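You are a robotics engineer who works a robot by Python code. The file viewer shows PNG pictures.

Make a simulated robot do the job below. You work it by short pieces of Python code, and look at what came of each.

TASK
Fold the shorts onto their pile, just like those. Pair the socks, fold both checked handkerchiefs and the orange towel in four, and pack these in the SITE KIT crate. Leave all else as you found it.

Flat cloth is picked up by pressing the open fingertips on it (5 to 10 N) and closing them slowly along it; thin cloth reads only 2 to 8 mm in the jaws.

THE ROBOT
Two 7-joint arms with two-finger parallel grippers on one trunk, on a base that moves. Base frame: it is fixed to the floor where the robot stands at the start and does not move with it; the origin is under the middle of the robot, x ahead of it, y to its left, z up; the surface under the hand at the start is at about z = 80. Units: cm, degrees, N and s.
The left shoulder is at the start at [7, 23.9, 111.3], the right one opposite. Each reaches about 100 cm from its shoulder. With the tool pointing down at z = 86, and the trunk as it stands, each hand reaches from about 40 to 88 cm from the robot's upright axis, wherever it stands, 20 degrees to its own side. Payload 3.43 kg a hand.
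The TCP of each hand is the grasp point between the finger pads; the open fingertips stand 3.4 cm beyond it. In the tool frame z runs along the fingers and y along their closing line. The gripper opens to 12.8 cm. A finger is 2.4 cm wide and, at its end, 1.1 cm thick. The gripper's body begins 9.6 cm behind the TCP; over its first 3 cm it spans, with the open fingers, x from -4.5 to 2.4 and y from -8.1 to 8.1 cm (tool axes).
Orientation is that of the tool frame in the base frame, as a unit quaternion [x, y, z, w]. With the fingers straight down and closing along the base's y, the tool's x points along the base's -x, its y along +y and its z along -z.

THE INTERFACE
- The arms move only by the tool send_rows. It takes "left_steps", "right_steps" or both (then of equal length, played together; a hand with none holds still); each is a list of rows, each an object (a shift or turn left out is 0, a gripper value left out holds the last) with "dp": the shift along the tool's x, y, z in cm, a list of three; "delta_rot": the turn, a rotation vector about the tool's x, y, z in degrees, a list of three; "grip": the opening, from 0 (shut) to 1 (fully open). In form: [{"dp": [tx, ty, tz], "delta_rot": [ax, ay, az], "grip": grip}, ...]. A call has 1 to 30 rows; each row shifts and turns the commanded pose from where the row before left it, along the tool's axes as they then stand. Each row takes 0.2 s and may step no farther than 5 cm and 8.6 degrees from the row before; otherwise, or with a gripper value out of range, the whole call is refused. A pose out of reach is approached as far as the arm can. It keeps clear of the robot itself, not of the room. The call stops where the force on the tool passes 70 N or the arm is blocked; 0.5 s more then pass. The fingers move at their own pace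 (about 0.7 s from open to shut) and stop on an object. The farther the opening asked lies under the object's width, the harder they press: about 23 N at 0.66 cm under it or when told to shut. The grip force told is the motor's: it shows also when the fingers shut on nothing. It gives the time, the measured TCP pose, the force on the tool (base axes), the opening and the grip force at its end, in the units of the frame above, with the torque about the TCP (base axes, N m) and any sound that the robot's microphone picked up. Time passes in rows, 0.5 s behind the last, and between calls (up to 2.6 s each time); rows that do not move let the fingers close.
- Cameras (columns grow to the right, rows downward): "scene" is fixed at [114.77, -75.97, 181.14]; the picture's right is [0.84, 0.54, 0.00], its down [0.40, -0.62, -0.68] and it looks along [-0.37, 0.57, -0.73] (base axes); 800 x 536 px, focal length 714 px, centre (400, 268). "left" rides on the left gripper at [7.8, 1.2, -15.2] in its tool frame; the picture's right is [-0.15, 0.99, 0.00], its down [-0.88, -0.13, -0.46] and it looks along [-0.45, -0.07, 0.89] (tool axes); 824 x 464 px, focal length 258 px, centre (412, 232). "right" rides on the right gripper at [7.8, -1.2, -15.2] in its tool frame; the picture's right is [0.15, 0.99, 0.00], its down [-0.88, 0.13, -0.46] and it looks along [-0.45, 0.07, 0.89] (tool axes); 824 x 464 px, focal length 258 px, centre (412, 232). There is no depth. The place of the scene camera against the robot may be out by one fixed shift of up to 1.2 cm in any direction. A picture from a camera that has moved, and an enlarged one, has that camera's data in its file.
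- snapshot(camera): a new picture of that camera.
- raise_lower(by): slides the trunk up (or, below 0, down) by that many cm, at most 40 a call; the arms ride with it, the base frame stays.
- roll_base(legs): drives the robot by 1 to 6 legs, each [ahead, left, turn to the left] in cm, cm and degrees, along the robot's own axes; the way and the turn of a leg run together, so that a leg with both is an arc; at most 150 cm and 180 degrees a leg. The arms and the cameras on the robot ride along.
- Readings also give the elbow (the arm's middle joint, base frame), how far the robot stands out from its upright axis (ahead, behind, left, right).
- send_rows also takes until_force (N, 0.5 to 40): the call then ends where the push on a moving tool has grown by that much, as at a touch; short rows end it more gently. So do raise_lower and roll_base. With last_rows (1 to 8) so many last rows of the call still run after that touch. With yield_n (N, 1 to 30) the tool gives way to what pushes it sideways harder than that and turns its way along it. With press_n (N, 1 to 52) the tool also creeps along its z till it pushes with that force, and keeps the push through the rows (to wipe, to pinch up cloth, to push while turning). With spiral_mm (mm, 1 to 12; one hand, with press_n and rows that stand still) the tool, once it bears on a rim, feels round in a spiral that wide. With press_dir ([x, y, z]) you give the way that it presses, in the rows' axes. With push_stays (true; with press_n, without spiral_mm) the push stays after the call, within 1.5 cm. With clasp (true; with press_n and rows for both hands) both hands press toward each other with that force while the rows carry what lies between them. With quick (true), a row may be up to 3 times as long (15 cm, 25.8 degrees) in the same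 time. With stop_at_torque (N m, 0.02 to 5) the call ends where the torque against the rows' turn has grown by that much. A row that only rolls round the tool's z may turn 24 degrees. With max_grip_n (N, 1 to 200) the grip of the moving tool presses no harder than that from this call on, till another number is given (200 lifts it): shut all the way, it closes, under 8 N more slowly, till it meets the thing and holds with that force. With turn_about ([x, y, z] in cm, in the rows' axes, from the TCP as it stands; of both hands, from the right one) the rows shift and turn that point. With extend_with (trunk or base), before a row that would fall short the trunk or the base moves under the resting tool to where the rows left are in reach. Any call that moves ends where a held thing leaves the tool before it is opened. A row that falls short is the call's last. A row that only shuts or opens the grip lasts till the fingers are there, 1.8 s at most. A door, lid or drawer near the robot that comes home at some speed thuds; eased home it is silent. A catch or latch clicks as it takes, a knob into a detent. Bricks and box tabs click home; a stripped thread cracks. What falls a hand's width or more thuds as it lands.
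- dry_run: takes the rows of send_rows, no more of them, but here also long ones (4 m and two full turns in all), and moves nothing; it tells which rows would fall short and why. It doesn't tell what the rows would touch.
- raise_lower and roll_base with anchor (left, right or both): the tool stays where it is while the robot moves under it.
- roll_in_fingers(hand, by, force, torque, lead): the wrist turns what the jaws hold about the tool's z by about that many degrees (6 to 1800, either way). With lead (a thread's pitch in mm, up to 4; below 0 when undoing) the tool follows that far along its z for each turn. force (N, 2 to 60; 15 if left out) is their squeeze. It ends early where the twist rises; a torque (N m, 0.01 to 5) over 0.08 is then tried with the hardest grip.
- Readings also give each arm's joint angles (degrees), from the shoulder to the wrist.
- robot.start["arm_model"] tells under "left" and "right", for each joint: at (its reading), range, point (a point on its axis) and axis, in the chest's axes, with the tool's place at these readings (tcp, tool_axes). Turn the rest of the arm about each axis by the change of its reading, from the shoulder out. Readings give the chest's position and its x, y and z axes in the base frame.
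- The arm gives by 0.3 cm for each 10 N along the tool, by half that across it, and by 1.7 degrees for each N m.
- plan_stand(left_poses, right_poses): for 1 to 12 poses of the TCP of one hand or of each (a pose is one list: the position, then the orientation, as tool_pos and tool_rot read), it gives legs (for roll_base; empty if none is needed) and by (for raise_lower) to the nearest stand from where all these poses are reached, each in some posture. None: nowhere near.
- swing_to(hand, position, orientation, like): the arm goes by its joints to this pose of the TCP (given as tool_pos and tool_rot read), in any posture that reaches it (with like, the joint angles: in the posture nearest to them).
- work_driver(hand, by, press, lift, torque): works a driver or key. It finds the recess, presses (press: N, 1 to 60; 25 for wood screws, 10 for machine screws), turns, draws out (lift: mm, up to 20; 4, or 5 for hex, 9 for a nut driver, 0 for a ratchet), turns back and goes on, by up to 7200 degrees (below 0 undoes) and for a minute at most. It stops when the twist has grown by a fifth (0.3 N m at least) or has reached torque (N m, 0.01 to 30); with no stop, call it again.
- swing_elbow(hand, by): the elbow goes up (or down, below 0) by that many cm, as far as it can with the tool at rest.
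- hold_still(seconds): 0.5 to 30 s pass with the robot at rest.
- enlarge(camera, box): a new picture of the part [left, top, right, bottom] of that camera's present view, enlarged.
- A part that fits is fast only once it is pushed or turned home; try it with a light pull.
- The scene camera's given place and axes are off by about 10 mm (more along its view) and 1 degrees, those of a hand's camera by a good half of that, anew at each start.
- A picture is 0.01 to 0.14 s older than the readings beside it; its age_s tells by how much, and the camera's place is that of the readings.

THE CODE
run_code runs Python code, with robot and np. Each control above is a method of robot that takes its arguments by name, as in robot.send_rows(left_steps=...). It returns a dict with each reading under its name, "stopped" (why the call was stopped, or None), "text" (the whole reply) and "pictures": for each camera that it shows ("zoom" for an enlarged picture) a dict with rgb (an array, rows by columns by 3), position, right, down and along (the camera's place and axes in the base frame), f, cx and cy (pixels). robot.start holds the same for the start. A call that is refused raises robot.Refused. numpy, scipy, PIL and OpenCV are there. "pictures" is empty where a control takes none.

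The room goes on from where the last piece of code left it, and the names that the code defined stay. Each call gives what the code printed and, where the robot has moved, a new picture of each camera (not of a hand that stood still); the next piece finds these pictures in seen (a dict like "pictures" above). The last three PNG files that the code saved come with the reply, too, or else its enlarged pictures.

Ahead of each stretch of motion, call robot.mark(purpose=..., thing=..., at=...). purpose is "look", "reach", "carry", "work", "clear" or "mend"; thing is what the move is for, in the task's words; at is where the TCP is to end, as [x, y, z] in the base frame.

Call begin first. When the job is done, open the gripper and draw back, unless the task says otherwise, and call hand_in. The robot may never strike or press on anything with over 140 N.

Request:
begin()

```text
The code runs in /workdir/runs/start0.
time: 0.0
left_tool_pos: [41.21, 15.95, 95.93]
left_tool_rot: [0.0, 1.0, 0.0, -0.001]
left_wrist_force: [0.0, 0.0, 0.0]
left_moment: [0.0, 0.0, 0.0]
left_opening: 12.82
left_grip_force: 0.0
left_joint angles: [91.9, 40.1, -75.4, 136.0, 102.4, -99.8, 97.2]
left_elbow: [41.8, 49.1, 113.3]
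right_tool_pos: [42.13, -13.19, 93.33]
right_tool_rot: [0.001, 1.0, -0.001, -0.002]
right_wrist_force: [0.0, 0.0, 0.0]
right_moment: [0.0, 0.0, 0.0]
right_opening: 12.82
right_grip_force: 0.0
right_joint angles: [75.2, 31.4, -60.8, 134.0, -84.3, 114.1, -79.4]
right_elbow: [44.2, -43.9, 103.1]
trunk travel left (down, up): [-59.3, 34.7]
robot x, y, heading: [0.39, -0.08, -0.2]
stands out: [51.0, 30.0, 57.0, 52.0]
chest position: [0.43, 0.02, 111.28]
chest axes: [[1.0, 0.0, -0.0039], [0.0, 1.0, -0.0002], [0.0039, 0.0002, 1.0]]
at 0 s; pictures: scene, right, left
```

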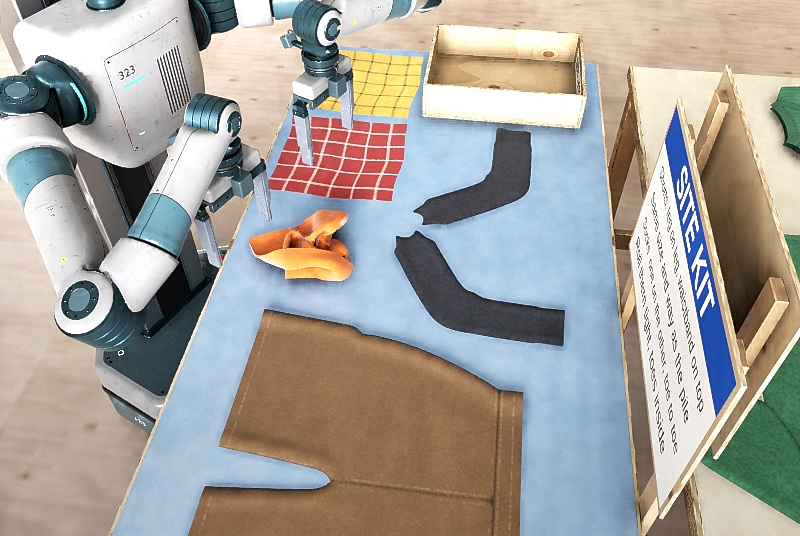

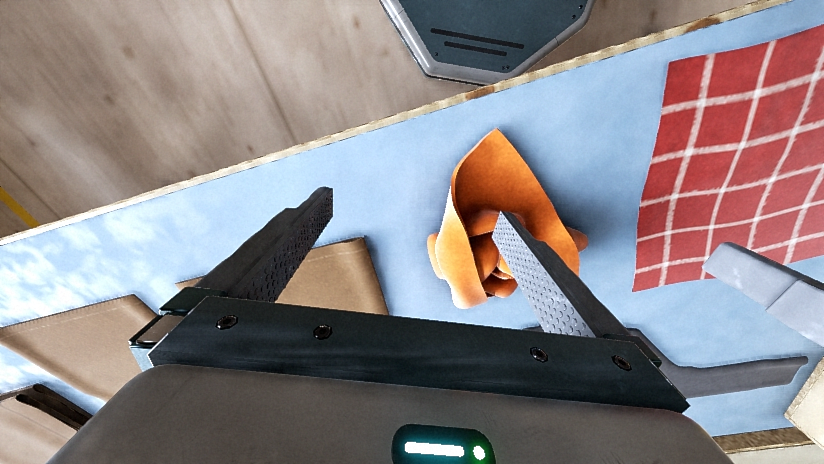

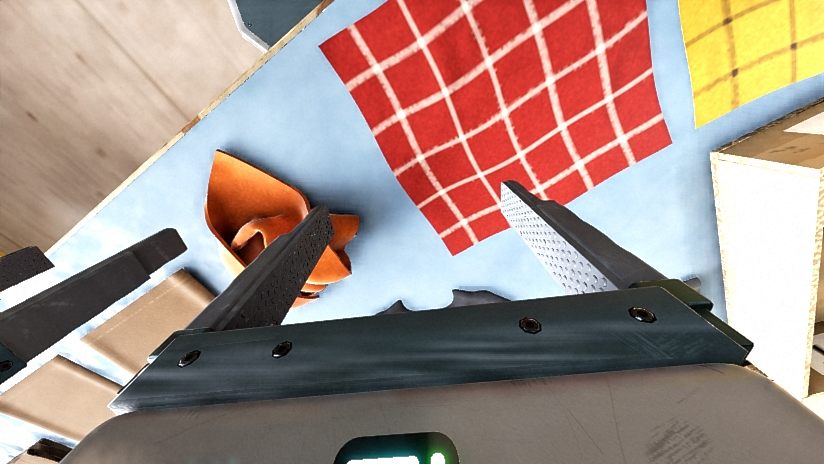

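```python
import numpy as np
from PIL import Image
print(robot.start.keys())
for k,v in robot.start['pictures'].items():
    print(k,{a:(b if a!='rgb' else b.shape) for a,b in v.items()})
r=robot.enlarge(camera='scene',box=[600,60,800,536])
z=r['pictures']['zoom'];print(z['rgb'].shape)
Image.fromarray(z['rgb']).rotate(90,expand=True).save('sign.png')
r=robot.enlarge(camera='right',box=[0,230,300,464])
Image.fromarray(r['pictures']['zoom']['rgb']).save('r1.png')
r=robot.enlarge(camera='scene',box=[230,180,380,300])
Image.fromarray(r['pictures']['zoom']['rgb']).save('towel.png')
print(robot.start['arm_model'])
```

```text
dict_keys(['stopped', 'text', 'time', 'left_tool_pos', 'left_tool_rot', 'left_wrist_force', 'left_moment', 'left_opening', 'left_grip_force', 'left_joint angles', 'left_elbow', 'right_tool_pos', 'right_tool_rot', 'right_wrist_force', 'right_moment', 'right_opening', 'right_grip_force', 'right_joint angles', 'right_elbow', 'trunk travel left (down, up)', 'robot x, y, heading', 'stands out', 'chest position', 'chest axes', 'pictures', 'arm_model'])
scene {'position': array([114.77, -75.97, 181.14]), 'right': array([0.8396, 0.5432, 0.    ]), 'down': array([ 0.399 , -0.6167, -0.6786]), 'along': array([-0.3686,  0.5698, -0.7345]), 'f': 713.5, 'cx': 400.0, 'cy': 268.0, 'age_s': 0.118, 'rgb': (536, 800, 3)}
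right {'position': array([ 34.48, -14.33, 108.49]), 'right': array([-0.1464,  0.9893, -0.0023]), 'down': array([0.882 , 0.1316, 0.4526]), 'along': array([ 0.448 ,  0.0642, -0.8918]), 'f': 258.0, 'cx': 412.0, 'cy': 232.0, 'age_s': 0.122, 'rgb': (464, 824, 3)}
left {'position': array([ 33.5 ,  17.07, 111.13]), 'right': array([ 0.1461,  0.9892, -0.0014]), 'down': array([ 0.8811, -0.1294,  0.455 ]), 'along': array([ 0.45  , -0.0677, -0.8905]), 'f': 258.0, 'cx': 412.0, 'cy': 232.0, 'age_s': 0.111, 'rgb': (464, 824, 3)}
(536, 800, 3)
{'left': {'at': [91.89, 40.1, -75.41, 136.04, 102.37, -99.84, 97.15], 'range': [[-66.0, 170.0], [-23.0, 147.0], [-147.0, 147.0], [2.0, 144.0], [-164.0, 164.0], [-115.0, 115.0], [-172.0, 172.0]], 'point': [[6.57, 16.31, 0.06], [6.57, 23.92, 0.07], [16.39, 32.2, 0.43], [41.32, 49.1, 2.18], [43.15, 38.29, 4.72], [40.31, 15.91, 8.62], [40.35, 15.91, 3.12]], 'axis': [[0.0, -1.0, -0.0002], [-0.0369, -0.0002, 0.9993], [-0.7644, -0.6441, -0.0284], [0.1978, -0.1925, -0.9612], [0.1243, 0.9776, -0.1702], [-0.9921, 0.125, -0.0063], [-0.0064, 0.0001, 1.0]], 'slides': [False, False, False, False, False, False, False], 'tcp': [40.46, 15.91, -14.98], 'tool_axes': [[-1.0, 0.0005, -0.0064], [0.0005, 1.0, -0.0001], [0.0064, -0.0001, -1.0]]}, 'right': {'at': [75.2, 31.44, -60.81, 134.04, -84.32, 114.12, -79.38], 'range': [[-66.0, 170.0], [-23.0, 147.0], [-147.0, 147.0], [2.0, 144.0], [-164.0, 164.0], [-115.0, 115.0], [-172.0, 172.0]], 'point': [[6.57, -16.35, 0.06], [6.57, -23.97, 0.06], [17.18, -30.67, -2.7], [43.78, -43.88, -7.98], [45.18, -33.74, -3.3], [41.31, -13.19, 6.01], [41.33, -13.2, 0.51]], 'axis': [[0.0, -1.0, -0.0002], [-0.2517, 0.0002, -0.9678], [0.8257, -0.5215, -0.2149], [-0.0265, -0.4164, 0.9088], [-0.1691, 0.8979, 0.4064], [-0.983, -0.1834, -0.0038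], [0.0042, -0.0016, -1.0]], 'slides': [False, False, False, False, False, False, False], 'tcp': [41.41, -13.23, -17.59], 'tool_axes': [[-1.0, 0.0009, -0.0042], [0.0009, 1.0, -0.0016], [0.0042, -0.0016, -1.0]]}}
at 0 s; pictures: sign.png, r1.png, towel.png
```

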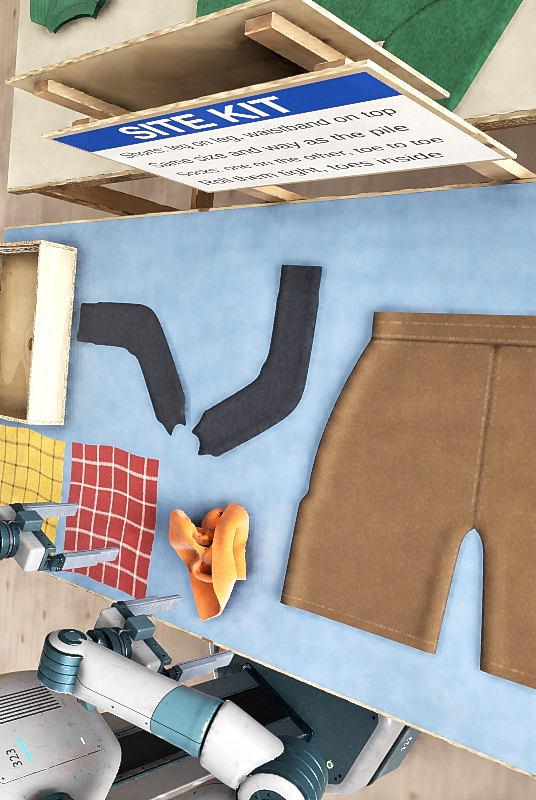

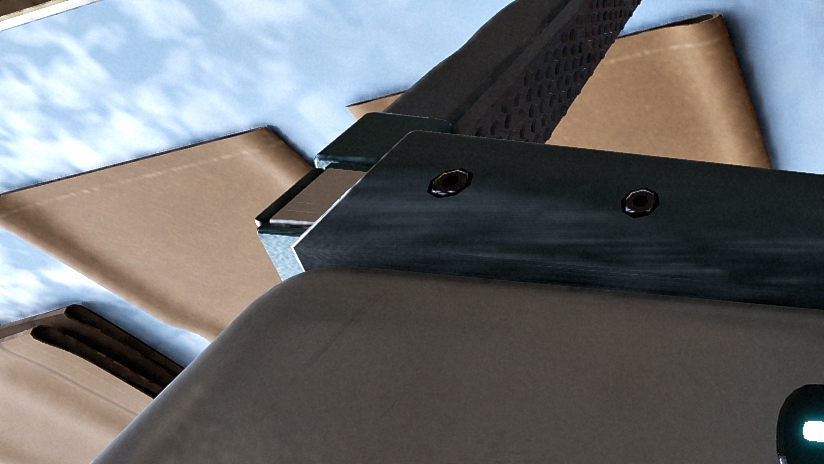

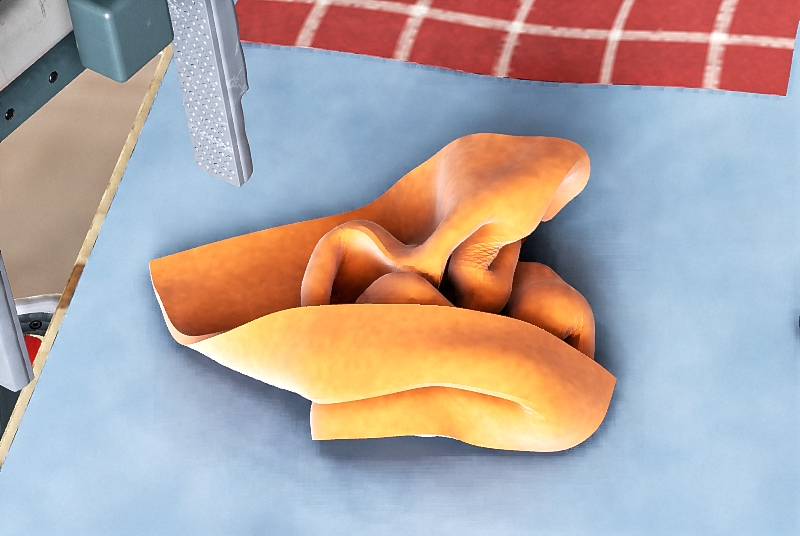

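```python
import cv2
from scipy.spatial.transform import Rotation as R
def proj(c,P):
    P=np.asarray(P,float); d=P-c['position']
    z=d@c['along']; return np.stack([c['cx']+c['f']*(d@c['right'])/z, c['cy']+c['f']*(d@c['down'])/z],-1), z
def ray(c,u,v):
    d=np.asarray(c['along'])+np.asarray(c['right'])*(u-c['cx'])/c['f']+np.asarray(c['down'])*(v-c['cy'])/c['f']; return d/np.linalg.norm(d)
def bp(c,u,v,z=80.):
    d=ray(c,u,v); return c['position']+d*(z-c['position'][2])/d[2]
def ortho(c,x0,x1,y0,y1,z=80.,s=8,grid=10,fn=None):
    # picture: up = +x, left = +y
    xs=np.arange(x1,x0,-1/s); ys=np.arange(y1,y0,-1/s)
    X,Y=np.meshgrid(xs,ys,indexing='ij')
    uv,zz=proj(c,np.stack([X,Y,np.full_like(X,z)],-1))
    uv[zz<=0]=-10
    im=cv2.remap(np.ascontiguousarray(c['rgb']),(uv[...,0]-.5).astype('f4'),(uv[...,1]-.5).astype('f4'),cv2.INTER_CUBIC)
    if grid:
        ov=im.copy()
        for x in np.arange(np.ceil(x0/grid)*grid,x1,grid):
            r_=int(round((x1-x)*s)); cv2.line(ov,(0,r_),(im.shape[1],r_),(0,255,0),1)
        for y in np.arange(np.ceil(y0/grid)*grid,y1,grid):
            c_=int(round((y1-y)*s)); cv2.line(ov,(c_,0),(c_,im.shape[0]),(0,255,0),1)
        im=cv2.addWeighted(im,.65,ov,.35,0)
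        for x in np.arange(np.ceil(x0/grid)*grid,x1,grid):
            cv2.putText(im,'%g'%x,(2,int((x1-x)*s)-2),0,.45,(255,0,255),1,cv2.LINE_AA)
        for y in np.arange(np.ceil(y0/grid)*grid,y1,grid):
            cv2.putText(im,'%g'%y,(int((y1-y)*s)+2,12),0,.45,(255,0,255),1,cv2.LINE_AA)
    if fn: Image.fromarray(im).save(fn)
    return im
S=robot.start['pictures']
ortho(S['scene'],20,130,-70,90,fn='o_scene.png',s=7)
ortho(S['right'],20,110,-130,50,fn='o_right.png',s=6)
r=robot.enlarge(camera='scene',box=[610,90,770,520]);z=r['pictures']['zoom']
print({a:(b if a!='rgb' else b.shape) for a,b in z.items()})
tiles=[]
for box in ([600,90,780,210],[600,190,780,310],[600,290,780,410],[600,390,780,510]):
    tiles.append(robot.enlarge(camera='scene',box=box)['pictures']['zoom'])
src=np.float32([[679,99],[742,385],[660,503],[629,268]])
dst=np.float32([[0,0],[1000,0],[1000,600],[0,600]])
H=cv2.getPerspectiveTransform(dst,src)
U,V=np.meshgrid(np.arange(-20,1020),np.arange(-20,620)); p=np.stack([U,V,np.ones_like(U)],-1)@H.T; p=p[...,:2]/p[...,2:]
out=np.zeros(U.shape+(3,),np.uint8)
for t in tiles:
    k=t['f']/S['scene']['f']; uu=(p[...,0]-400)*k+t['cx']; vv=(p[...,1]-268)*k+t['cy']
    m=(uu>1)&(uu<798)&(vv>1)&(vv<534)
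    out[m]=cv2.remap(t['rgb'],uu.astype('f4'),vv.astype('f4'),cv2.INTER_LINEAR)[m]
Image.fromarray(out).save('sign.png')
```

```text
{'position': array([114.77, -75.97, 181.14]), 'right': array([0.8396, 0.5432, 0.    ]), 'down': array([ 0.399 , -0.6167, -0.6786]), 'along': array([-0.3686,  0.5698, -0.7345]), 'f': 889.4, 'cx': 301.4, 'cy': 221.9, 'age_s': 0.118, 'rgb': (536, 800, 3)}
at 0 s; pictures: o_scene.png, o_right.png, sign.png
```

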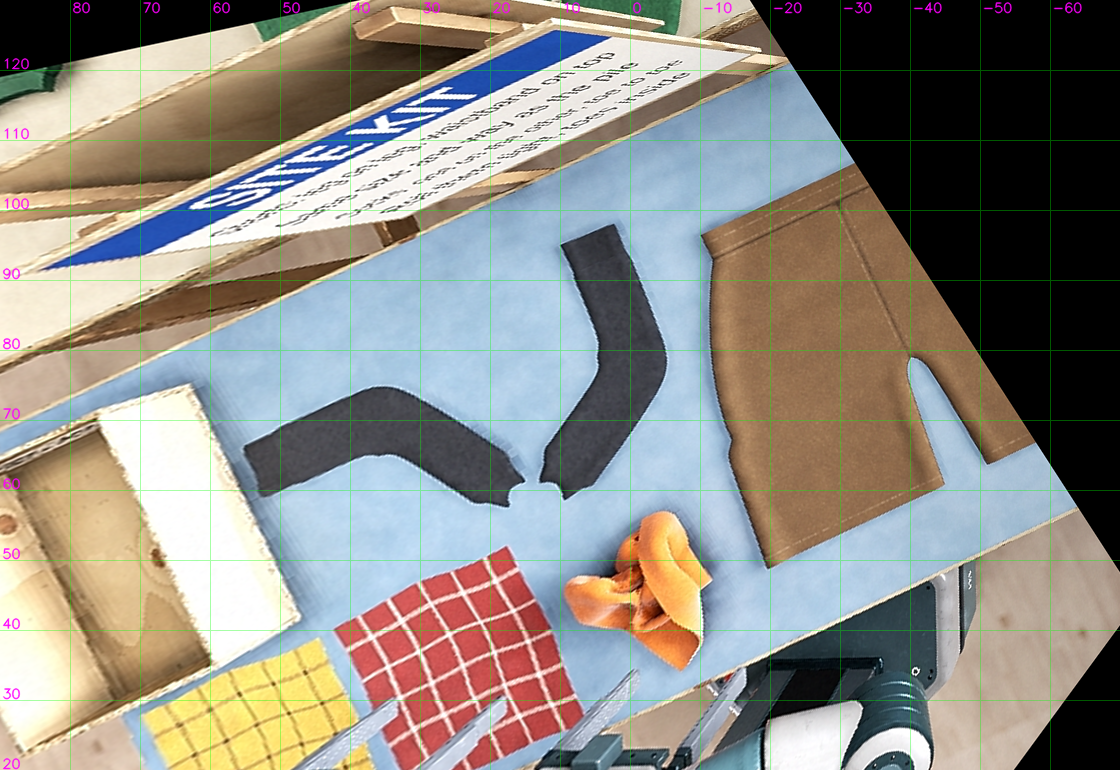

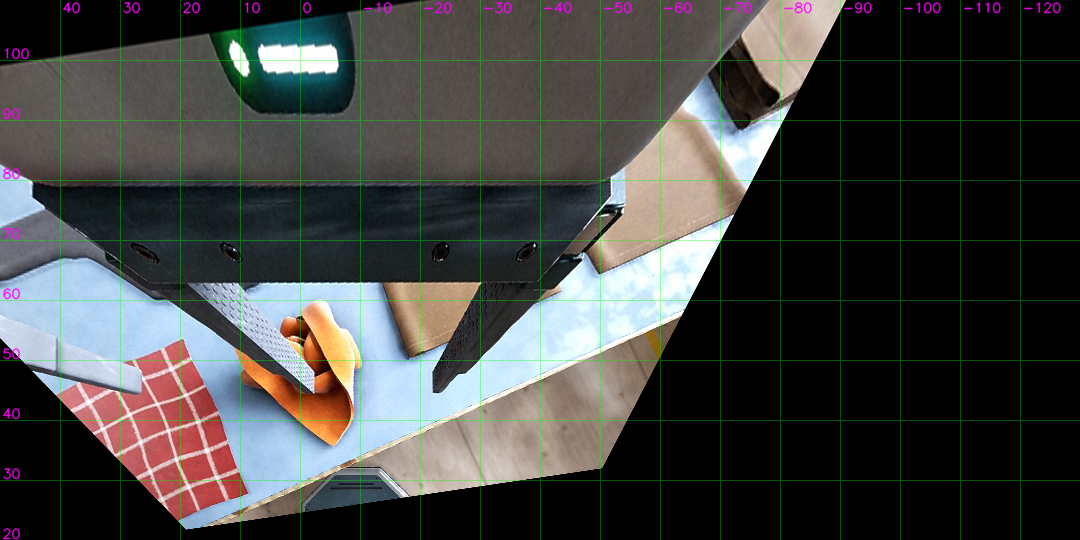

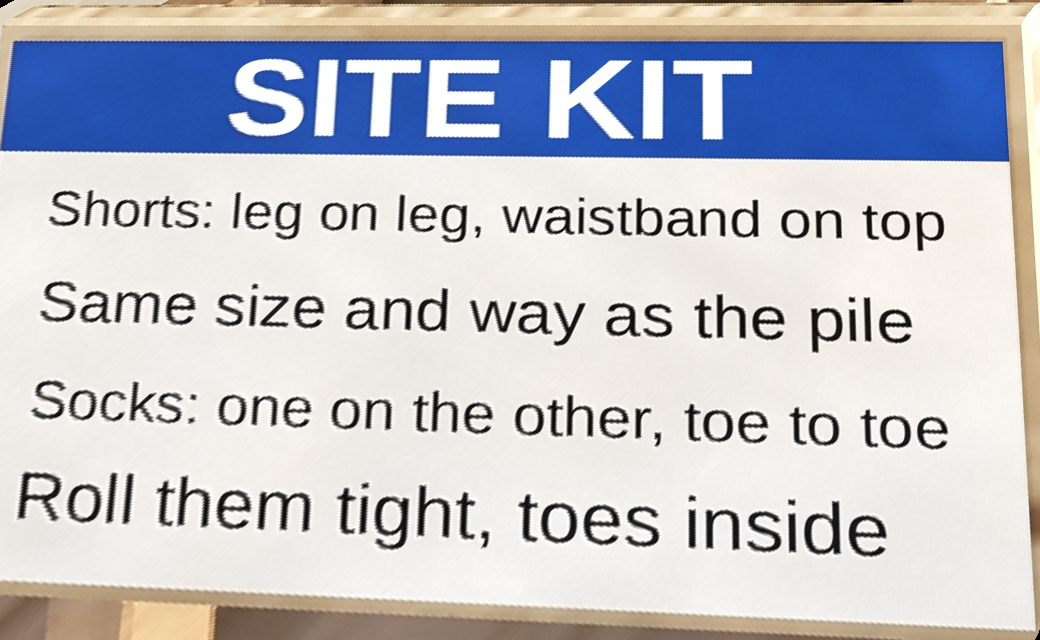

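```python
def zoom(cam,box,fn=None):
    z=robot.enlarge(camera=cam,box=[int(b) for b in box])['pictures']['zoom']
    if fn: Image.fromarray(z['rgb']).save(fn)
    return z
zc=zoom('scene',[410,10,610,144],'a.png')
zs=zoom('scene',[370,115,590,355],'b.png')
zl=zoom('left',[624,60,824,260],'c.png')
sc=S['scene']
for uv in [(112,536),(160,420),(225,265),(290,110),(596,65),(610,200),(640,536)]:
    print(uv,bp(sc,*uv).round(1))
```

```text
(112, 536) [ 57.8 -63.8  80. ]
(160, 420) [ 49.6 -46.6  80. ]
(225, 265) [ 35.1 -15.3  80. ]
(290, 110) [13.3 31.8 80. ]
(596, 65) [67.8 91.1 80. ]
(610, 200) [90.7 43.1 80. ]
(640, 536) [121.3 -22.7  80. ]
at 0 s; pictures: a.png, b.png, c.png
```

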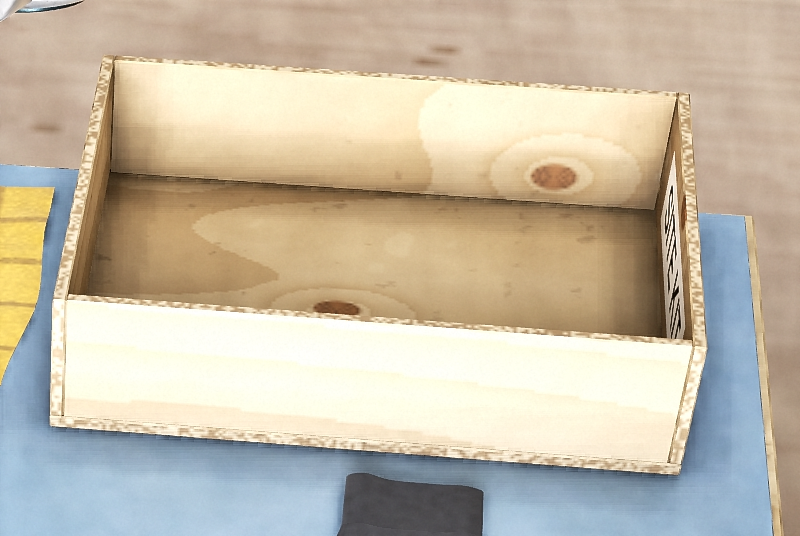

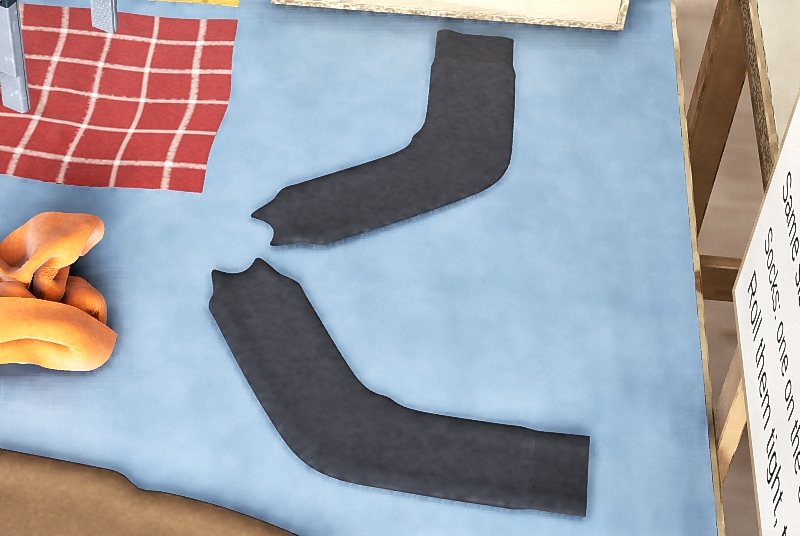

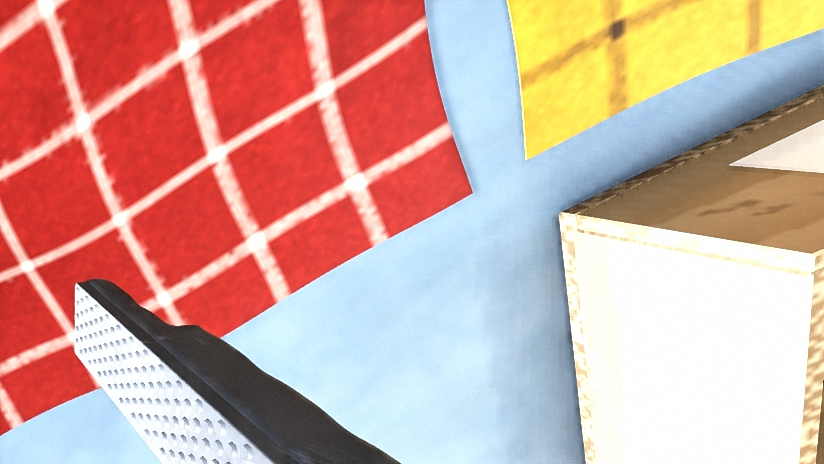

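```python
import time
A=np.radians(25.0)
RT=R.from_euler('z',A); MT=RT.as_matrix()
def T2B(p): return np.asarray(p,float)@MT.T
def B2T(p): return np.asarray(p,float)@MT
R0=R.from_quat([0,1,0,0])
def ori(yaw=0,tilt=(0,0,0)):
    "orientation in the table frame"
    return R.from_rotvec(np.radians(tilt))*R.from_euler('z',yaw,degrees=True)*R0
def camT(c):
    d=dict(c)
    for k in ('position','right','down','along'): d[k]=B2T(c[k])
    return d
ST=dict(robot.start)
def upd(r):
    for k,v in r.items():
        if k!='pictures': ST[k]=v
    return r
def pose(h): return B2T(ST[h+'_tool_pos']), RT.inv()*R.from_quat(ST[h+'_tool_rot'])
def basepose():
    x,y,hd=ST['robot x, y, heading']; p=B2T([x,y,0]); return np.array([p[0],p[1],hd-25.])
def status(hs=('left','right')):
    for h in hs:
        p,o=pose(h); m=o.as_matrix()
        print(h,'p',p.round(2),'z',m[:,2].round(2),'y',m[:,1].round(2),'open',ST[h+'_opening'],'gf',ST[h+'_grip_force'],'F',B2T(ST[h+'_wrist_force']).round(1),'q',ST[h+'_joint angles'],'elb',B2T(ST[h+'_elbow']).round(0))
    print('base',basepose().round(1),'chest z',ST['chest position'][2],'t',ST['time'],'stopped',ST['stopped'])
def mark(purpose,thing,at): robot.mark(purpose=purpose,thing=thing,at=[round(float(a),1) for a in T2B(at)])
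def torows(h,path,start=None):
    "path: list of (pos,Rotation,grip or None) in the table frame"
    p,o=start if start is not None else pose(h); rows=[]
    for q,oq,g in path:
        q=np.asarray(q,float)
        row={'dp':[float(a) for a in o.inv().apply(q-p)],'delta_rot':[float(a) for a in np.degrees((o.inv()*oq).as_rotvec())]}
        if g is not None: row['grip']=float(np.clip(g,0,1))
        rows.append(row); p,o=q,oq
    return rows
def drive_leg(u,v,hd,frm=None):
    b=basepose() if frm is None else np.asarray(frm,float); th=np.radians(hd-b[2]); a=np.radians(b[2])
    d=np.array([[np.cos(a),np.sin(a)],[-np.sin(a),np.cos(a)]])@(np.array([u,v])-b[:2])
    if abs(th)>1e-4:
        V=np.array([[np.sin(th),-(1-np.cos(th))],[1-np.cos(th),np.sin(th)]])/th; d=np.linalg.solve(V,d)
    return [float(d[0]),float(d[1]),float(np.degrees(th))]
def snap(cam): return camT(robot.snapshot(camera=cam)['pictures'][cam])
# arm model
AM=robot.start['arm_model']
def fk(h,q,full=False):
    m=AM[h]; Rm=np.eye(3); t=np.zeros(3); pts=[];axs=[]
    for i in range(7):
        ax=np.array(m['axis'][i]); ax/=np.linalg.norm(ax); p=np.array(m['point'][i])
        pts.append(Rm@p+t); axs.append(Rm@ax)
        Ri=R.from_rotvec(ax*np.radians(q[i]-m['at'][i])).as_matrix()
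        t=Rm@(p-Ri@p)+t; Rm=Rm@Ri
    P=Rm@np.array(m['tcp'])+t; O=Rm@np.array(m['tool_axes']).T
    return (P,O,np.array(pts),np.array(axs)) if full else (P,O)
def ik(h,P,O,q0,it=80):
    q=np.array(q0,float); rg=np.array(AM[h]['range']); lo=rg[:,0]+3; hi=rg[:,1]-3
    for _ in range(it):
        p,o,pts,axs=fk(h,q,True)
        e=np.r_[P-p,30*R.from_matrix(O@o.T).as_rotvec()]
        if np.linalg.norm(e)<.03: break
        J=np.r_[np.cross(axs,p-pts).T,30*axs.T]
        for k in range(3):
            dq=np.degrees(J.T@np.linalg.solve(J@J.T+4*np.eye(6),e))
            bad=((q<=lo)&(dq<0))|((q>=hi)&(dq>0))
            if not bad.any(): break
            J[:,bad]=0
        dq*=min(1,15/max(1e-9,np.abs(dq).max())); q=np.clip(q+dq,lo,hi)
    return q,np.linalg.norm(e),pts
def ikT(h,p,o,base,cz,q0=None):
    Rb=R.from_euler('z',base[2],degrees=True); c=np.array([base[0],base[1],cz])
    q,e,pts=ik(h,Rb.inv().apply(np.asarray(p,float)-c),(Rb.inv()*o).as_matrix(),ST[h+'_joint angles'] if q0 is None else q0)
    return q,e,Rb.apply(pts)+c
status()
ortho(camT(S['scene']),15,110,-100,62,fn='o_scene.png',s=8)
for cz in (111,121,131,141):
    for yaw in (0,-90):
        print(cz,yaw,[ (y,[x for x in range(24,100,2) if ikT('left',[x,y,83.4],ori(yaw),[0,0,0],cz)[1]<.2][::1]) and (y,(lambda L:(L[0],L[-1]) if L else None)([x for x in range(24,100,4) if ikT('left',[x,y,83.4],ori(yaw),[0,0,0],cz)[1]<.2])) for y in (-20,0,24,50)])
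```

```text
left p [44.09 -2.96 95.93] z [-0.  0. -1.] y [0.42 0.91 0.  ] open 12.82 gf 0.0 F [0. 0. 0.] q [91.9, 40.1, -75.4, 136.0, 102.4, -99.8, 97.2] elb [ 59.  27. 113.]
right p [ 32.61 -29.76  93.33] z [-0. -0. -1.] y [ 0.42  0.91 -0.  ] open 12.82 gf 0.0 F [0. 0. 0.] q [75.2, 31.4, -60.8, 134.0, -84.3, 114.1, -79.4] elb [ 22. -58. 103.]
base [  0.3  -0.2 -25.2] chest z 111.28 t 0.0 stopped None
111 0 [(-20, (24, 64)), (0, (32, 76)), (24, (40, 80)), (50, (28, 76))]
111 -90 [(-20, (24, 64)), (0, (32, 76)), (24, (40, 80)), (50, (28, 76))]
121 0 [(-20, (24, 64)), (0, (24, 76)), (24, (36, 80)), (50, (24, 76))]
121 -90 [(-20, (24, 64)), (0, (24, 76)), (24, (36, 80)), (50, (24, 76))]
131 0 [(-20, (24, 60)), (0, (24, 72)), (24, (32, 76)), (50, (24, 72))]
131 -90 [(-20, (24, 60)), (0, (24, 72)), (24, (32, 76)), (50, (24, 72))]
141 0 [(-20, (24, 56)), (0, (24, 68)), (24, (24, 72)), (50, (24, 68))]
141 -90 [(-20, (24, 56)), (0, (24, 68)), (24, (24, 72)), (50, (24, 68))]
at 0 s; pictures: o_scene.png
```

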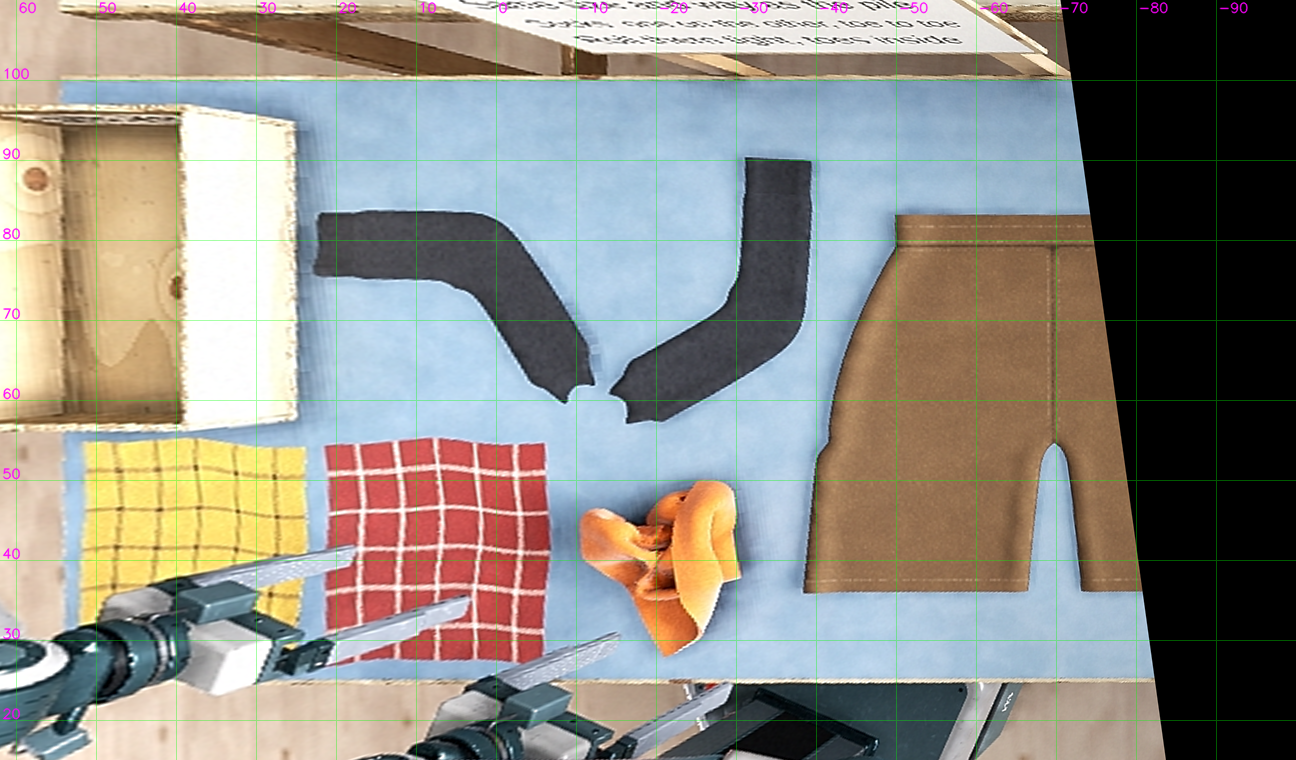

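```python
mark('reach','shorts',[42,-83,108])
upd(robot.raise_lower(by=15))
leg=drive_leg(0,-70,0); print(leg)
r=upd(robot.roll_base(legs=[leg])); print(r['text'])
status()
cr=snap('right'); cl=snap('left')
ortho(cr,15,110,-160,-30,fn='a.png',s=8)
ortho(cl,15,110,-130,0,fn='b.png',s=8)
```

```text
[15.027132339921476, -68.70472752556897, 25.2]
time: 6.7
left_tool_pos: [60.08, -31.06, 110.92]
left_tool_rot: [-0.216, 0.976, 0.0, -0.002]
left_wrist_force: [-0.3, 0.3, 0.5]
left_moment: [-0.08, -0.06, -0.02]
left_opening: 12.82
left_grip_force: 0.1
left_joint angles: [91.8, 40.1, -75.4, 136.0, 102.4, -99.9, 97.1]
left_elbow: [46.5, -0.7, 128.2]
right_tool_pos: [73.18, -57.1, 108.3]
right_tool_rot: [-0.216, 0.976, -0.001, -0.002]
right_wrist_force: [0.3, -0.4, -0.5]
right_moment: [0.05, 0.05, 0.0]
right_opening: 12.82
right_grip_force: 0.1
right_joint angles: [75.2, 31.4, -60.9, 134.0, -84.3, 114.1, -79.4]
right_elbow: [87.9, -84.0, 118.1]
trunk travel left (down, up): [-74.3, 19.7]
robot x, y, heading: [29.46, -62.68, 24.7]
stands out: [51.0, 30.0, 57.0, 52.0]
chest position: [29.82, -62.68, 126.27]
chest axes: [[0.9069, 0.4214, -0.004], [-0.4214, 0.9069, 0.0001], [0.0037, 0.0016, 1.0]]
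left p [ 41.32 -53.54 110.92] z [-0.  0. -1.] y [0. 1. 0.] open 12.82 gf 0.1 F [-0.1  0.4  0.5] q [91.8, 40.1, -75.4, 136.0, 102.4, -99.9, 97.1] elb [ 42. -20. 128.]
right p [ 42.19 -82.68 108.3 ] z [-0. -0. -1.] y [ 0.  1. -0.] open 12.82 gf 0.1 F [ 0.1 -0.5 -0.5] q [75.2, 31.4, -60.9, 134.0, -84.3, 114.1, -79.4] elb [  44. -113.  118.]
base [  0.2 -69.3  -0.3] chest z 126.27 t 6.7 stopped None
at 7 s; pictures: scene, right, left, a.png, b.png
```

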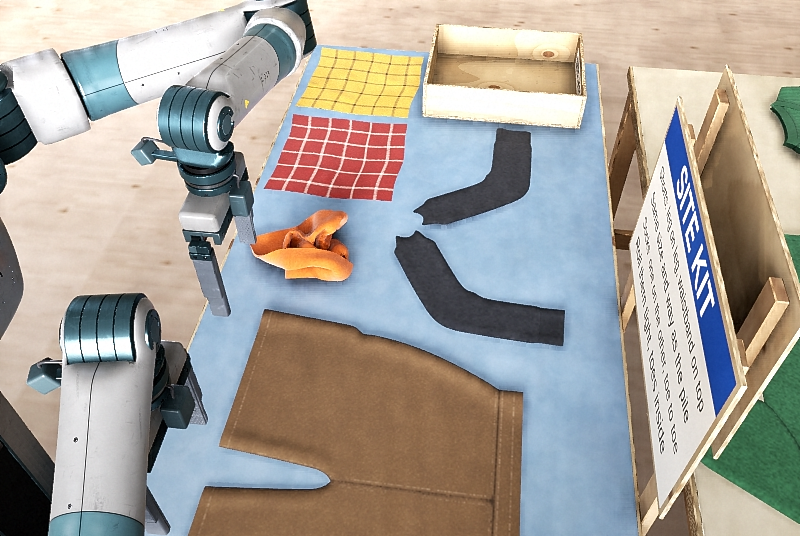

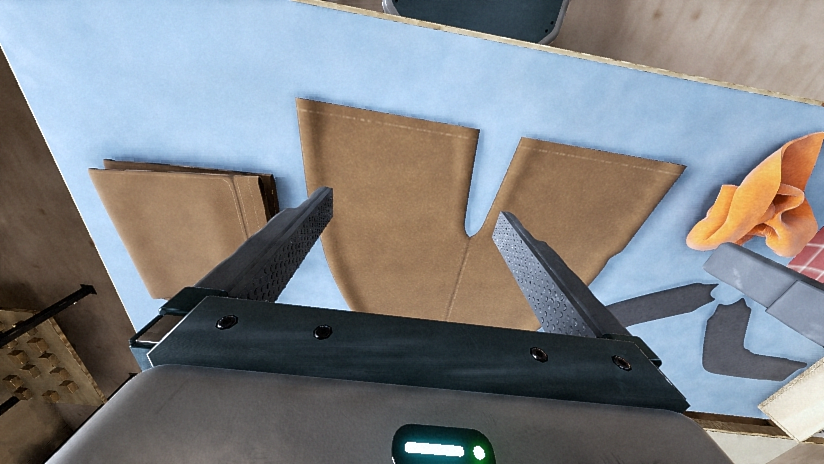

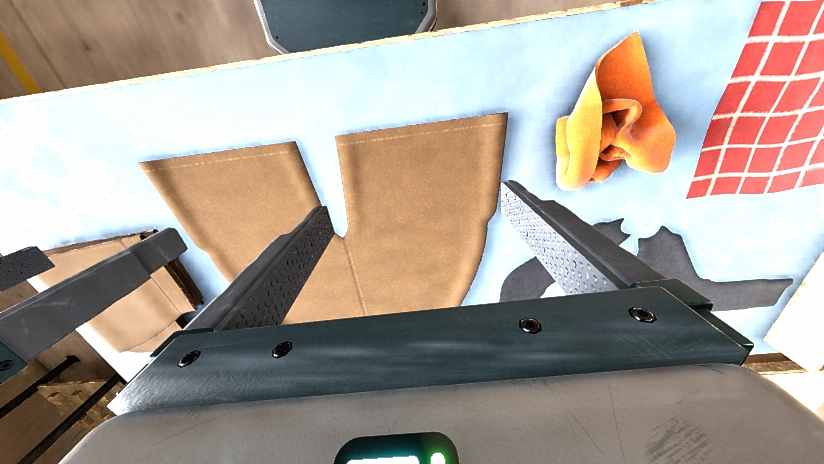

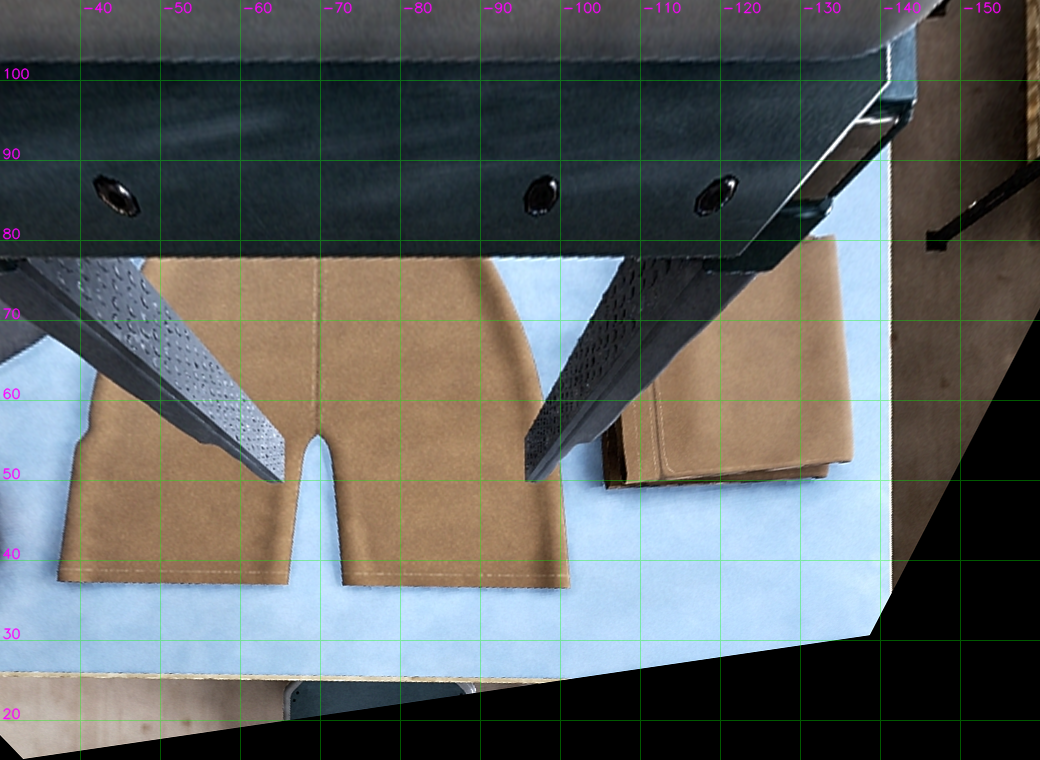

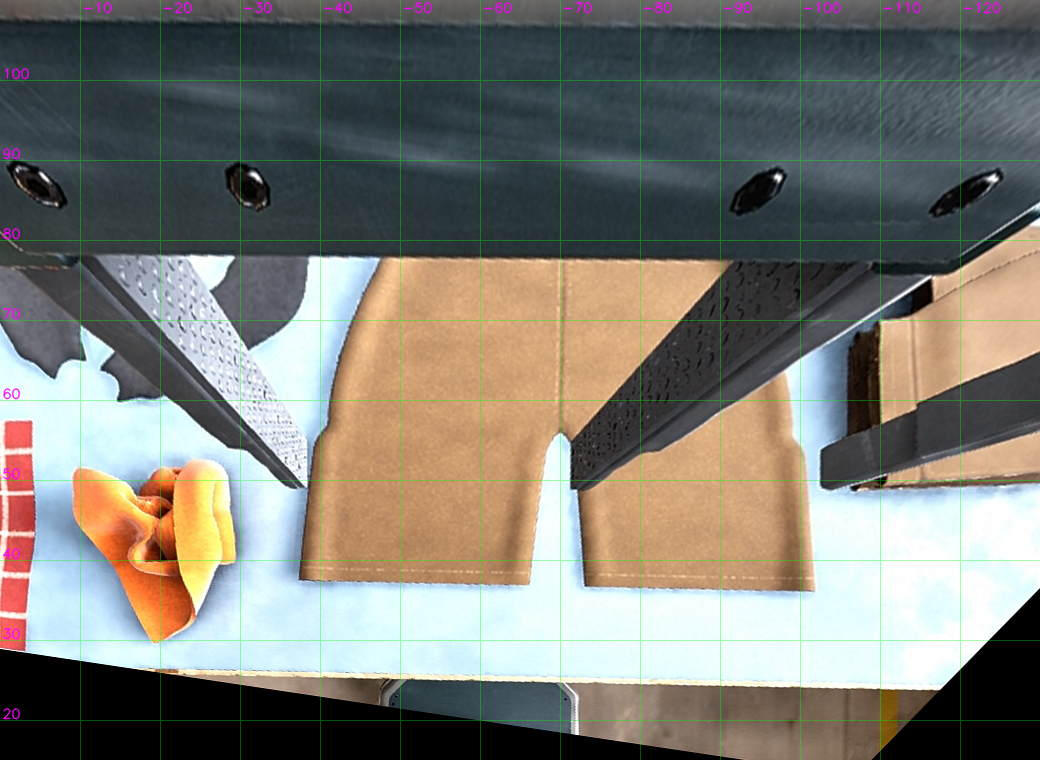

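```python
zr=camT(zoom('right',[70,140,330,320],'a.png'))
zl=camT(zoom('left',[20,210,240,370],'b.png'))
ortho(zr,40,90,-145,-95,z=84,s=16,grid=5,fn='c.png')
S1={'scene':snap('scene'),'left':cl,'right':cr}
```

```text
at 7 s; pictures: a.png, b.png, c.png
```

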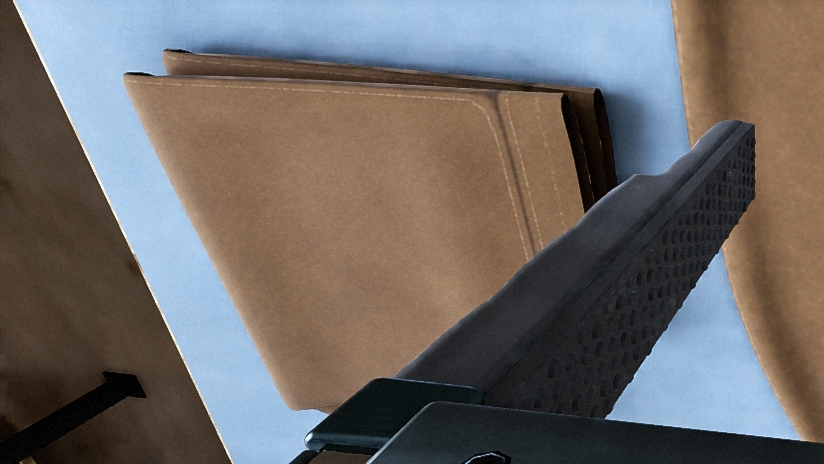

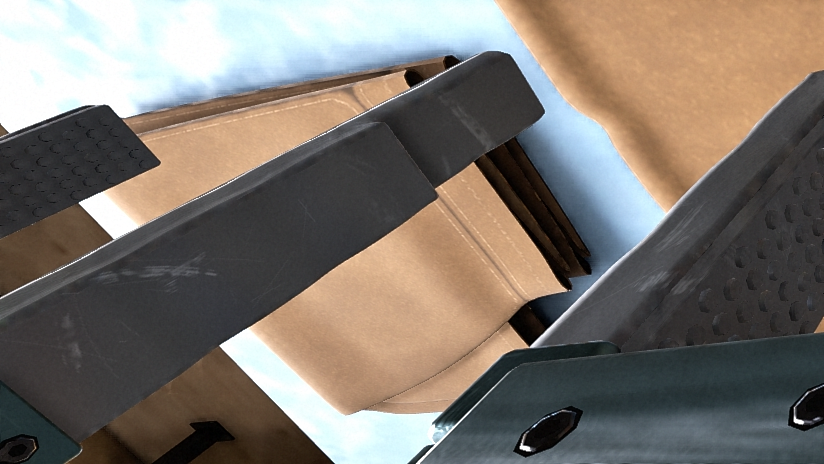

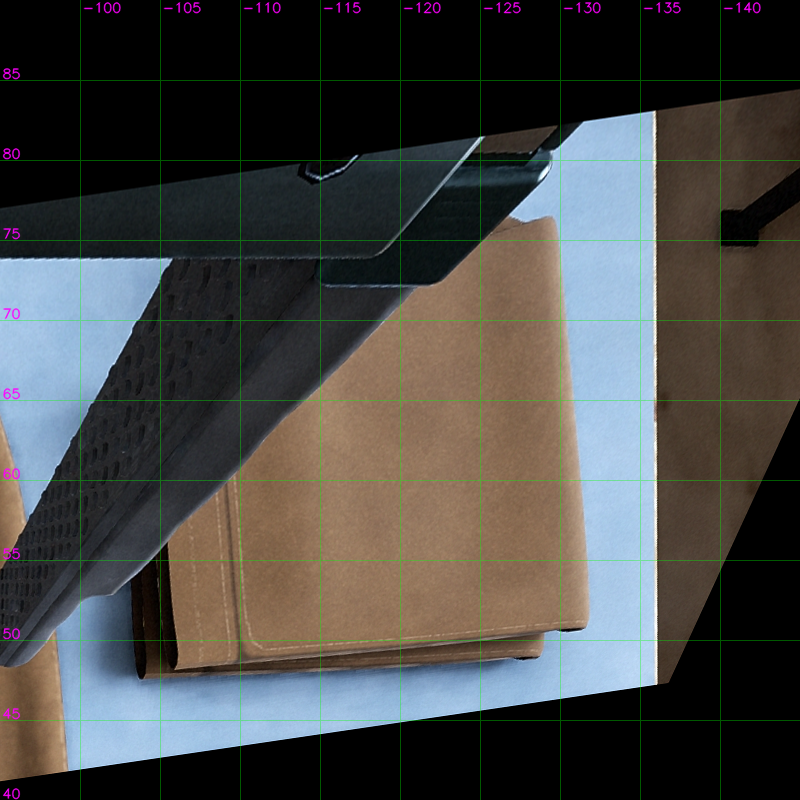

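```python
def tri(obs):
    Am=np.zeros((3,3));b=np.zeros(3)
    for c,u,v in obs:
        d=ray(c,u,v);M=np.eye(3)-np.outer(d,d);Am+=M;b+=M@c['position']
    P=np.linalg.solve(Am,b)
    return P.round(2),[round(float(np.linalg.norm(np.cross(P-c['position'],ray(c,u,v)))),2) for c,u,v in obs]
cs=S1['scene']
print('R hem out',tri([(cr,296.5,98),(cl,138,162)]))
print('R hem in',tri([(cr,480,129),(cl,296,141)]),tri([(cr,480,129),(cl,296,141),(cs,204,487)]))
print('L hem in',tri([(cr,521,137),(cl,335,135)]),tri([(cr,521,137),(cl,335,135),(cs,219,446)]))
print('L hem out',tri([(cr,686.5,165.5),(cl,508,112)]),tri([(cr,686.5,165.5),(cl,508,112),(cs,265,309)]))
print('crotch',tri([(cr,472,236),(cl,341,237)]),tri([(cr,472,236),(cl,341,237),(cs,331,481)]))
print('pile top near-left',tri([(zr,566,93),(zl,414,69)]),' lower',tri([(zr,598,88),(zl,452,56)]))
print('pile top far-right',tri([(zr,292,410),(zl,347,414)]))
def segd(a,b,c,d):
    s=np.linspace(0,1,12)[:,None]; P=a+(b-a)*s; Q=c+(d-c)*s
    return np.linalg.norm(P[:,None]-Q[None],axis=-1).min()
def clear2(pl,tl,pr,tr):
    L=[pl[1],pl[3],pl[5],tl];Rr=[pr[1],pr[3],pr[5],tr]
    return min(segd(L[i],L[i+1],Rr[j],Rr[j+1]) for i in range(3) for j in range(3))
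def test2(base,cz,pl,ol,pr,orr):
    ql,el,Pl=ikT('left',pl,ol,base,cz); qr,er,Pr=ikT('right',pr,orr,base,cz)
    Rb=R.from_euler('z',base[2],degrees=True)
    rel=lambda p: Rb.inv().apply(np.array(p,float)-[base[0],base[1],0])[:2].round(0)
    return dict(el=round(el,1),er=round(er,1),elbL=round(ql[3]),elbR=round(qr[3]),q6=(round(ql[5]),round(qr[5])),q7=(round(ql[6]),round(qr[6])),clr=round(clear2(Pl,np.array(pl,float),Pr,np.array(pr,float))),L=rel(pl),R=rel(pr))
for th in (-30,-45):
  for ur in (2,6):
    for vr in (-55,-65,-75):
        print(th,ur,vr,'start',test2([ur,vr,th],126,[81,-88,83.4],ori(0),[40,-99,83.4],ori(0)))
    for vr in (-20,-30,-40):
        print(th,ur,vr,'end  ',test2([ur,vr,th],126,[81,-51,85],ori(0),[40,-40,85],ori(0)))
```

```text
R hem out (array([  36.25, -100.67,   81.01]), [0.28, 0.28])
R hem in (array([ 36.76, -72.82,  80.18]), [0.03, 0.03]) (array([ 36.54, -73.01,  80.2 ]), [0.3, 0.26, 0.54])
L hem in (array([ 36.89, -66.05,  80.06]), [0.11, 0.11]) (array([ 36.67, -66.21,  80.25]), [0.32, 0.23, 0.49])
L hem out (array([ 37.4 , -37.37,  80.12]), [0.1, 0.1]) (array([ 36.97, -38.41,  81.11]), [0.27, 0.8, 0.95])
crotch (array([ 54.96, -69.75,  81.43]), [0.17, 0.17]) (array([ 55.03, -69.9 ,  81.12]), [0.25, 0.24, 0.3])
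pile top near-left (array([  48.47, -106.41,   82.68]), [0.11, 0.11])  lower (array([  48.44, -105.24,   81.09]), [0.07, 0.07])
pile top far-right (array([  76.  , -128.85,   84.62]), [0.12, 0.12])
-30 2 -55 start {'el': np.float64(4.2), 'er': np.float64(0.0), 'elbL': 20, 'elbR': 105, 'q6': (-75, 92), 'q7': (51, -147), 'clr': 34, 'L': array([85., 11.]), 'R': array([ 55., -19.])}
-30 2 -65 start {'el': np.float64(0.0), 'er': np.float64(0.0), 'elbL': 27, 'elbR': 111, 'q6': (-78, 96), 'q7': (49, -134), 'clr': 36, 'L': array([80., 20.]), 'R': array([ 50., -10.])}
-30 2 -75 start {'el': np.float64(0.0), 'er': np.float64(0.0), 'elbL': 55, 'elbR': 113, 'q6': (-79, 99), 'q7': (58, -121), 'clr': 39, 'L': array([75., 28.]), 'R': array([45., -2.])}
-30 2 -20 end   {'el': np.float64(2.9), 'er': np.float64(0.0), 'elbL': 20, 'elbR': 114, 'q6': (-77, 101), 'q7': (50, -116), 'clr': 17, 'L': array([84., 13.]), 'R': array([43.,  2.])}
-30 2 -30 end   {'el': np.float64(0.0), 'er': np.float64(0.0), 'elbL': 39, 'elbR': 110, 'q6': (-80, 101), 'q7': (54, -106), 'clr': 22, 'L': array([79., 21.]), 'R': array([38., 10.])}
-30 2 -40 end   {'el': np.float64(0.0), 'er': np.float64(0.0), 'elbL': 59, 'elbR': 103, 'q6': (-81, 100), 'q7': (59, -99), 'clr': 20, 'L': array([74., 30.]), 'R': array([33., 19.])}
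-30 6 -55 start {'el': np.float64(1.7), 'er': np.float64(0.0), 'elbL': 20, 'elbR': 112, 'q6': (-76, 92), 'q7': (53, -145), 'clr': 35, 'L': array([81.,  9.]), 'R': array([ 51., -21.])}
-30 6 -65 start {'el': np.float64(0.0), 'er': np.float64(0.0), 'elbL': 48, 'elbR': 118, 'q6': (-80, 97), 'q7': (62, -131), 'clr': 40, 'L': array([76., 18.]), 'R': array([ 46., -12.])}
-30 6 -75 start {'el': np.float64(0.0), 'er': np.float64(0.0), 'elbL': 67, 'elbR': 120, 'q6': (-80, 100), 'q7': (66, -118), 'clr': 41, 'L': array([71., 26.]), 'R': array([41., -4.])}
-30 6 -20 end   {'el': np.float64(0.2), 'er': np.float64(0.0), 'elbL': 10, 'elbR': 121, 'q6': (-78, 102), 'q7': (46, -112), 'clr': 20, 'L': array([80., 11.]), 'R': array([39., -0.])}
-30 6 -30 end   {'el': np.float64(0.0), 'er': np.float64(0.0), 'elbL': 54, 'elbR': 117, 'q6': (-81, 103), 'q7': (64, -101), 'clr': 25, 'L': array([75., 19.]), 'R': array([34.,  8.])}
-30 6 -40 end   {'el': np.float64(0.0), 'er': np.float64(0.0), 'elbL': 71, 'elbR': 109, 'q6': (-81, 102), 'q7': (67, -94), 'clr': 22, 'L': array([70., 28.]), 'R': array([29., 17.])}
-45 2 -55 start {'el': np.float64(0.0), 'er': np.float64(0.0), 'elbL': 31, 'elbR': 92, 'q6': (-78, 92), 'q7': (56, -155), 'clr': 39, 'L': array([79., 33.]), 'R': array([58., -4.])}
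-45 2 -65 start {'el': np.float64(0.0), 'er': np.float64(0.0), 'elbL': 59, 'elbR': 99, 'q6': (-78, 95), 'q7': (65, -142), 'clr': 41, 'L': array([72., 40.]), 'R': array([51.,  3.])}
-45 2 -75 start {'el': np.float64(0.0), 'er': np.float64(0.0), 'elbL': 73, 'elbR': 102, 'q6': (-77, 97), 'q7': (67, -130), 'clr': 40, 'L': array([65., 47.]), 'R': array([44., 10.])}
-45 2 -20 end   {'el': np.float64(0.0), 'er': np.float64(0.0), 'elbL': 41, 'elbR': 103, 'q6': (-80, 98), 'q7': (60, -125), 'clr': 25, 'L': array([78., 34.]), 'R': array([41., 13.])}
-45 2 -30 end   {'el': np.float64(0.0), 'er': np.float64(0.0), 'elbL': 64, 'elbR': 100, 'q6': (-80, 98), 'q7': (67, -115), 'clr': 24, 'L': array([71., 41.]), 'R': array([34., 20.])}
-45 2 -40 end   {'el': np.float64(0.0), 'er': np.float64(1.2), 'elbL': 76, 'elbR': 96, 'q6': (-78, 105), 'q7': (67, -115), 'clr': 21, 'L': array([64., 48.]), 'R': array([27., 27.])}
-45 6 -55 start {'el': np.float64(0.0), 'er': np.float64(0.0), 'elbL': 48, 'elbR': 100, 'q6': (-79, 93), 'q7': (68, -153), 'clr': 41, 'L': array([76., 30.]), 'R': array([55., -7.])}
-45 6 -65 start {'el': np.float64(0.0), 'er': np.float64(0.0), 'elbL': 69, 'elbR': 106, 'q6': (-79, 96), 'q7': (74, -139), 'clr': 42, 'L': array([69., 37.]), 'R': array([48.,  0.])}
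-45 6 -75 start {'el': np.float64(0.0), 'er': np.float64(0.0), 'elbL': 83, 'elbR': 109, 'q6': (-77, 98), 'q7': (74, -127), 'clr': 41, 'L': array([62., 44.]), 'R': array([41.,  7.])}
-45 6 -20 end   {'el': np.float64(0.0), 'er': np.float64(0.0), 'elbL': 55, 'elbR': 111, 'q6': (-81, 100), 'q7': (70, -121), 'clr': 29, 'L': array([75., 31.]), 'R': array([38., 10.])}
-45 6 -30 end   {'el': np.float64(0.0), 'er': np.float64(0.0), 'elbL': 74, 'elbR': 108, 'q6': (-80, 100), 'q7': (74, -111), 'clr': 25, 'L': array([68., 38.]), 'R': array([31., 17.])}
-45 6 -40 end   {'el': np.float64(0.0), 'er': np.float64(0.0), 'elbL': 86, 'elbR': 101, 'q6': (-77, 103), 'q7': (74, -106), 'clr': 21, 'L': array([61., 45.]), 'R': array([24., 24.])}
at 7 s; pictures: none, as the robot has not moved
```

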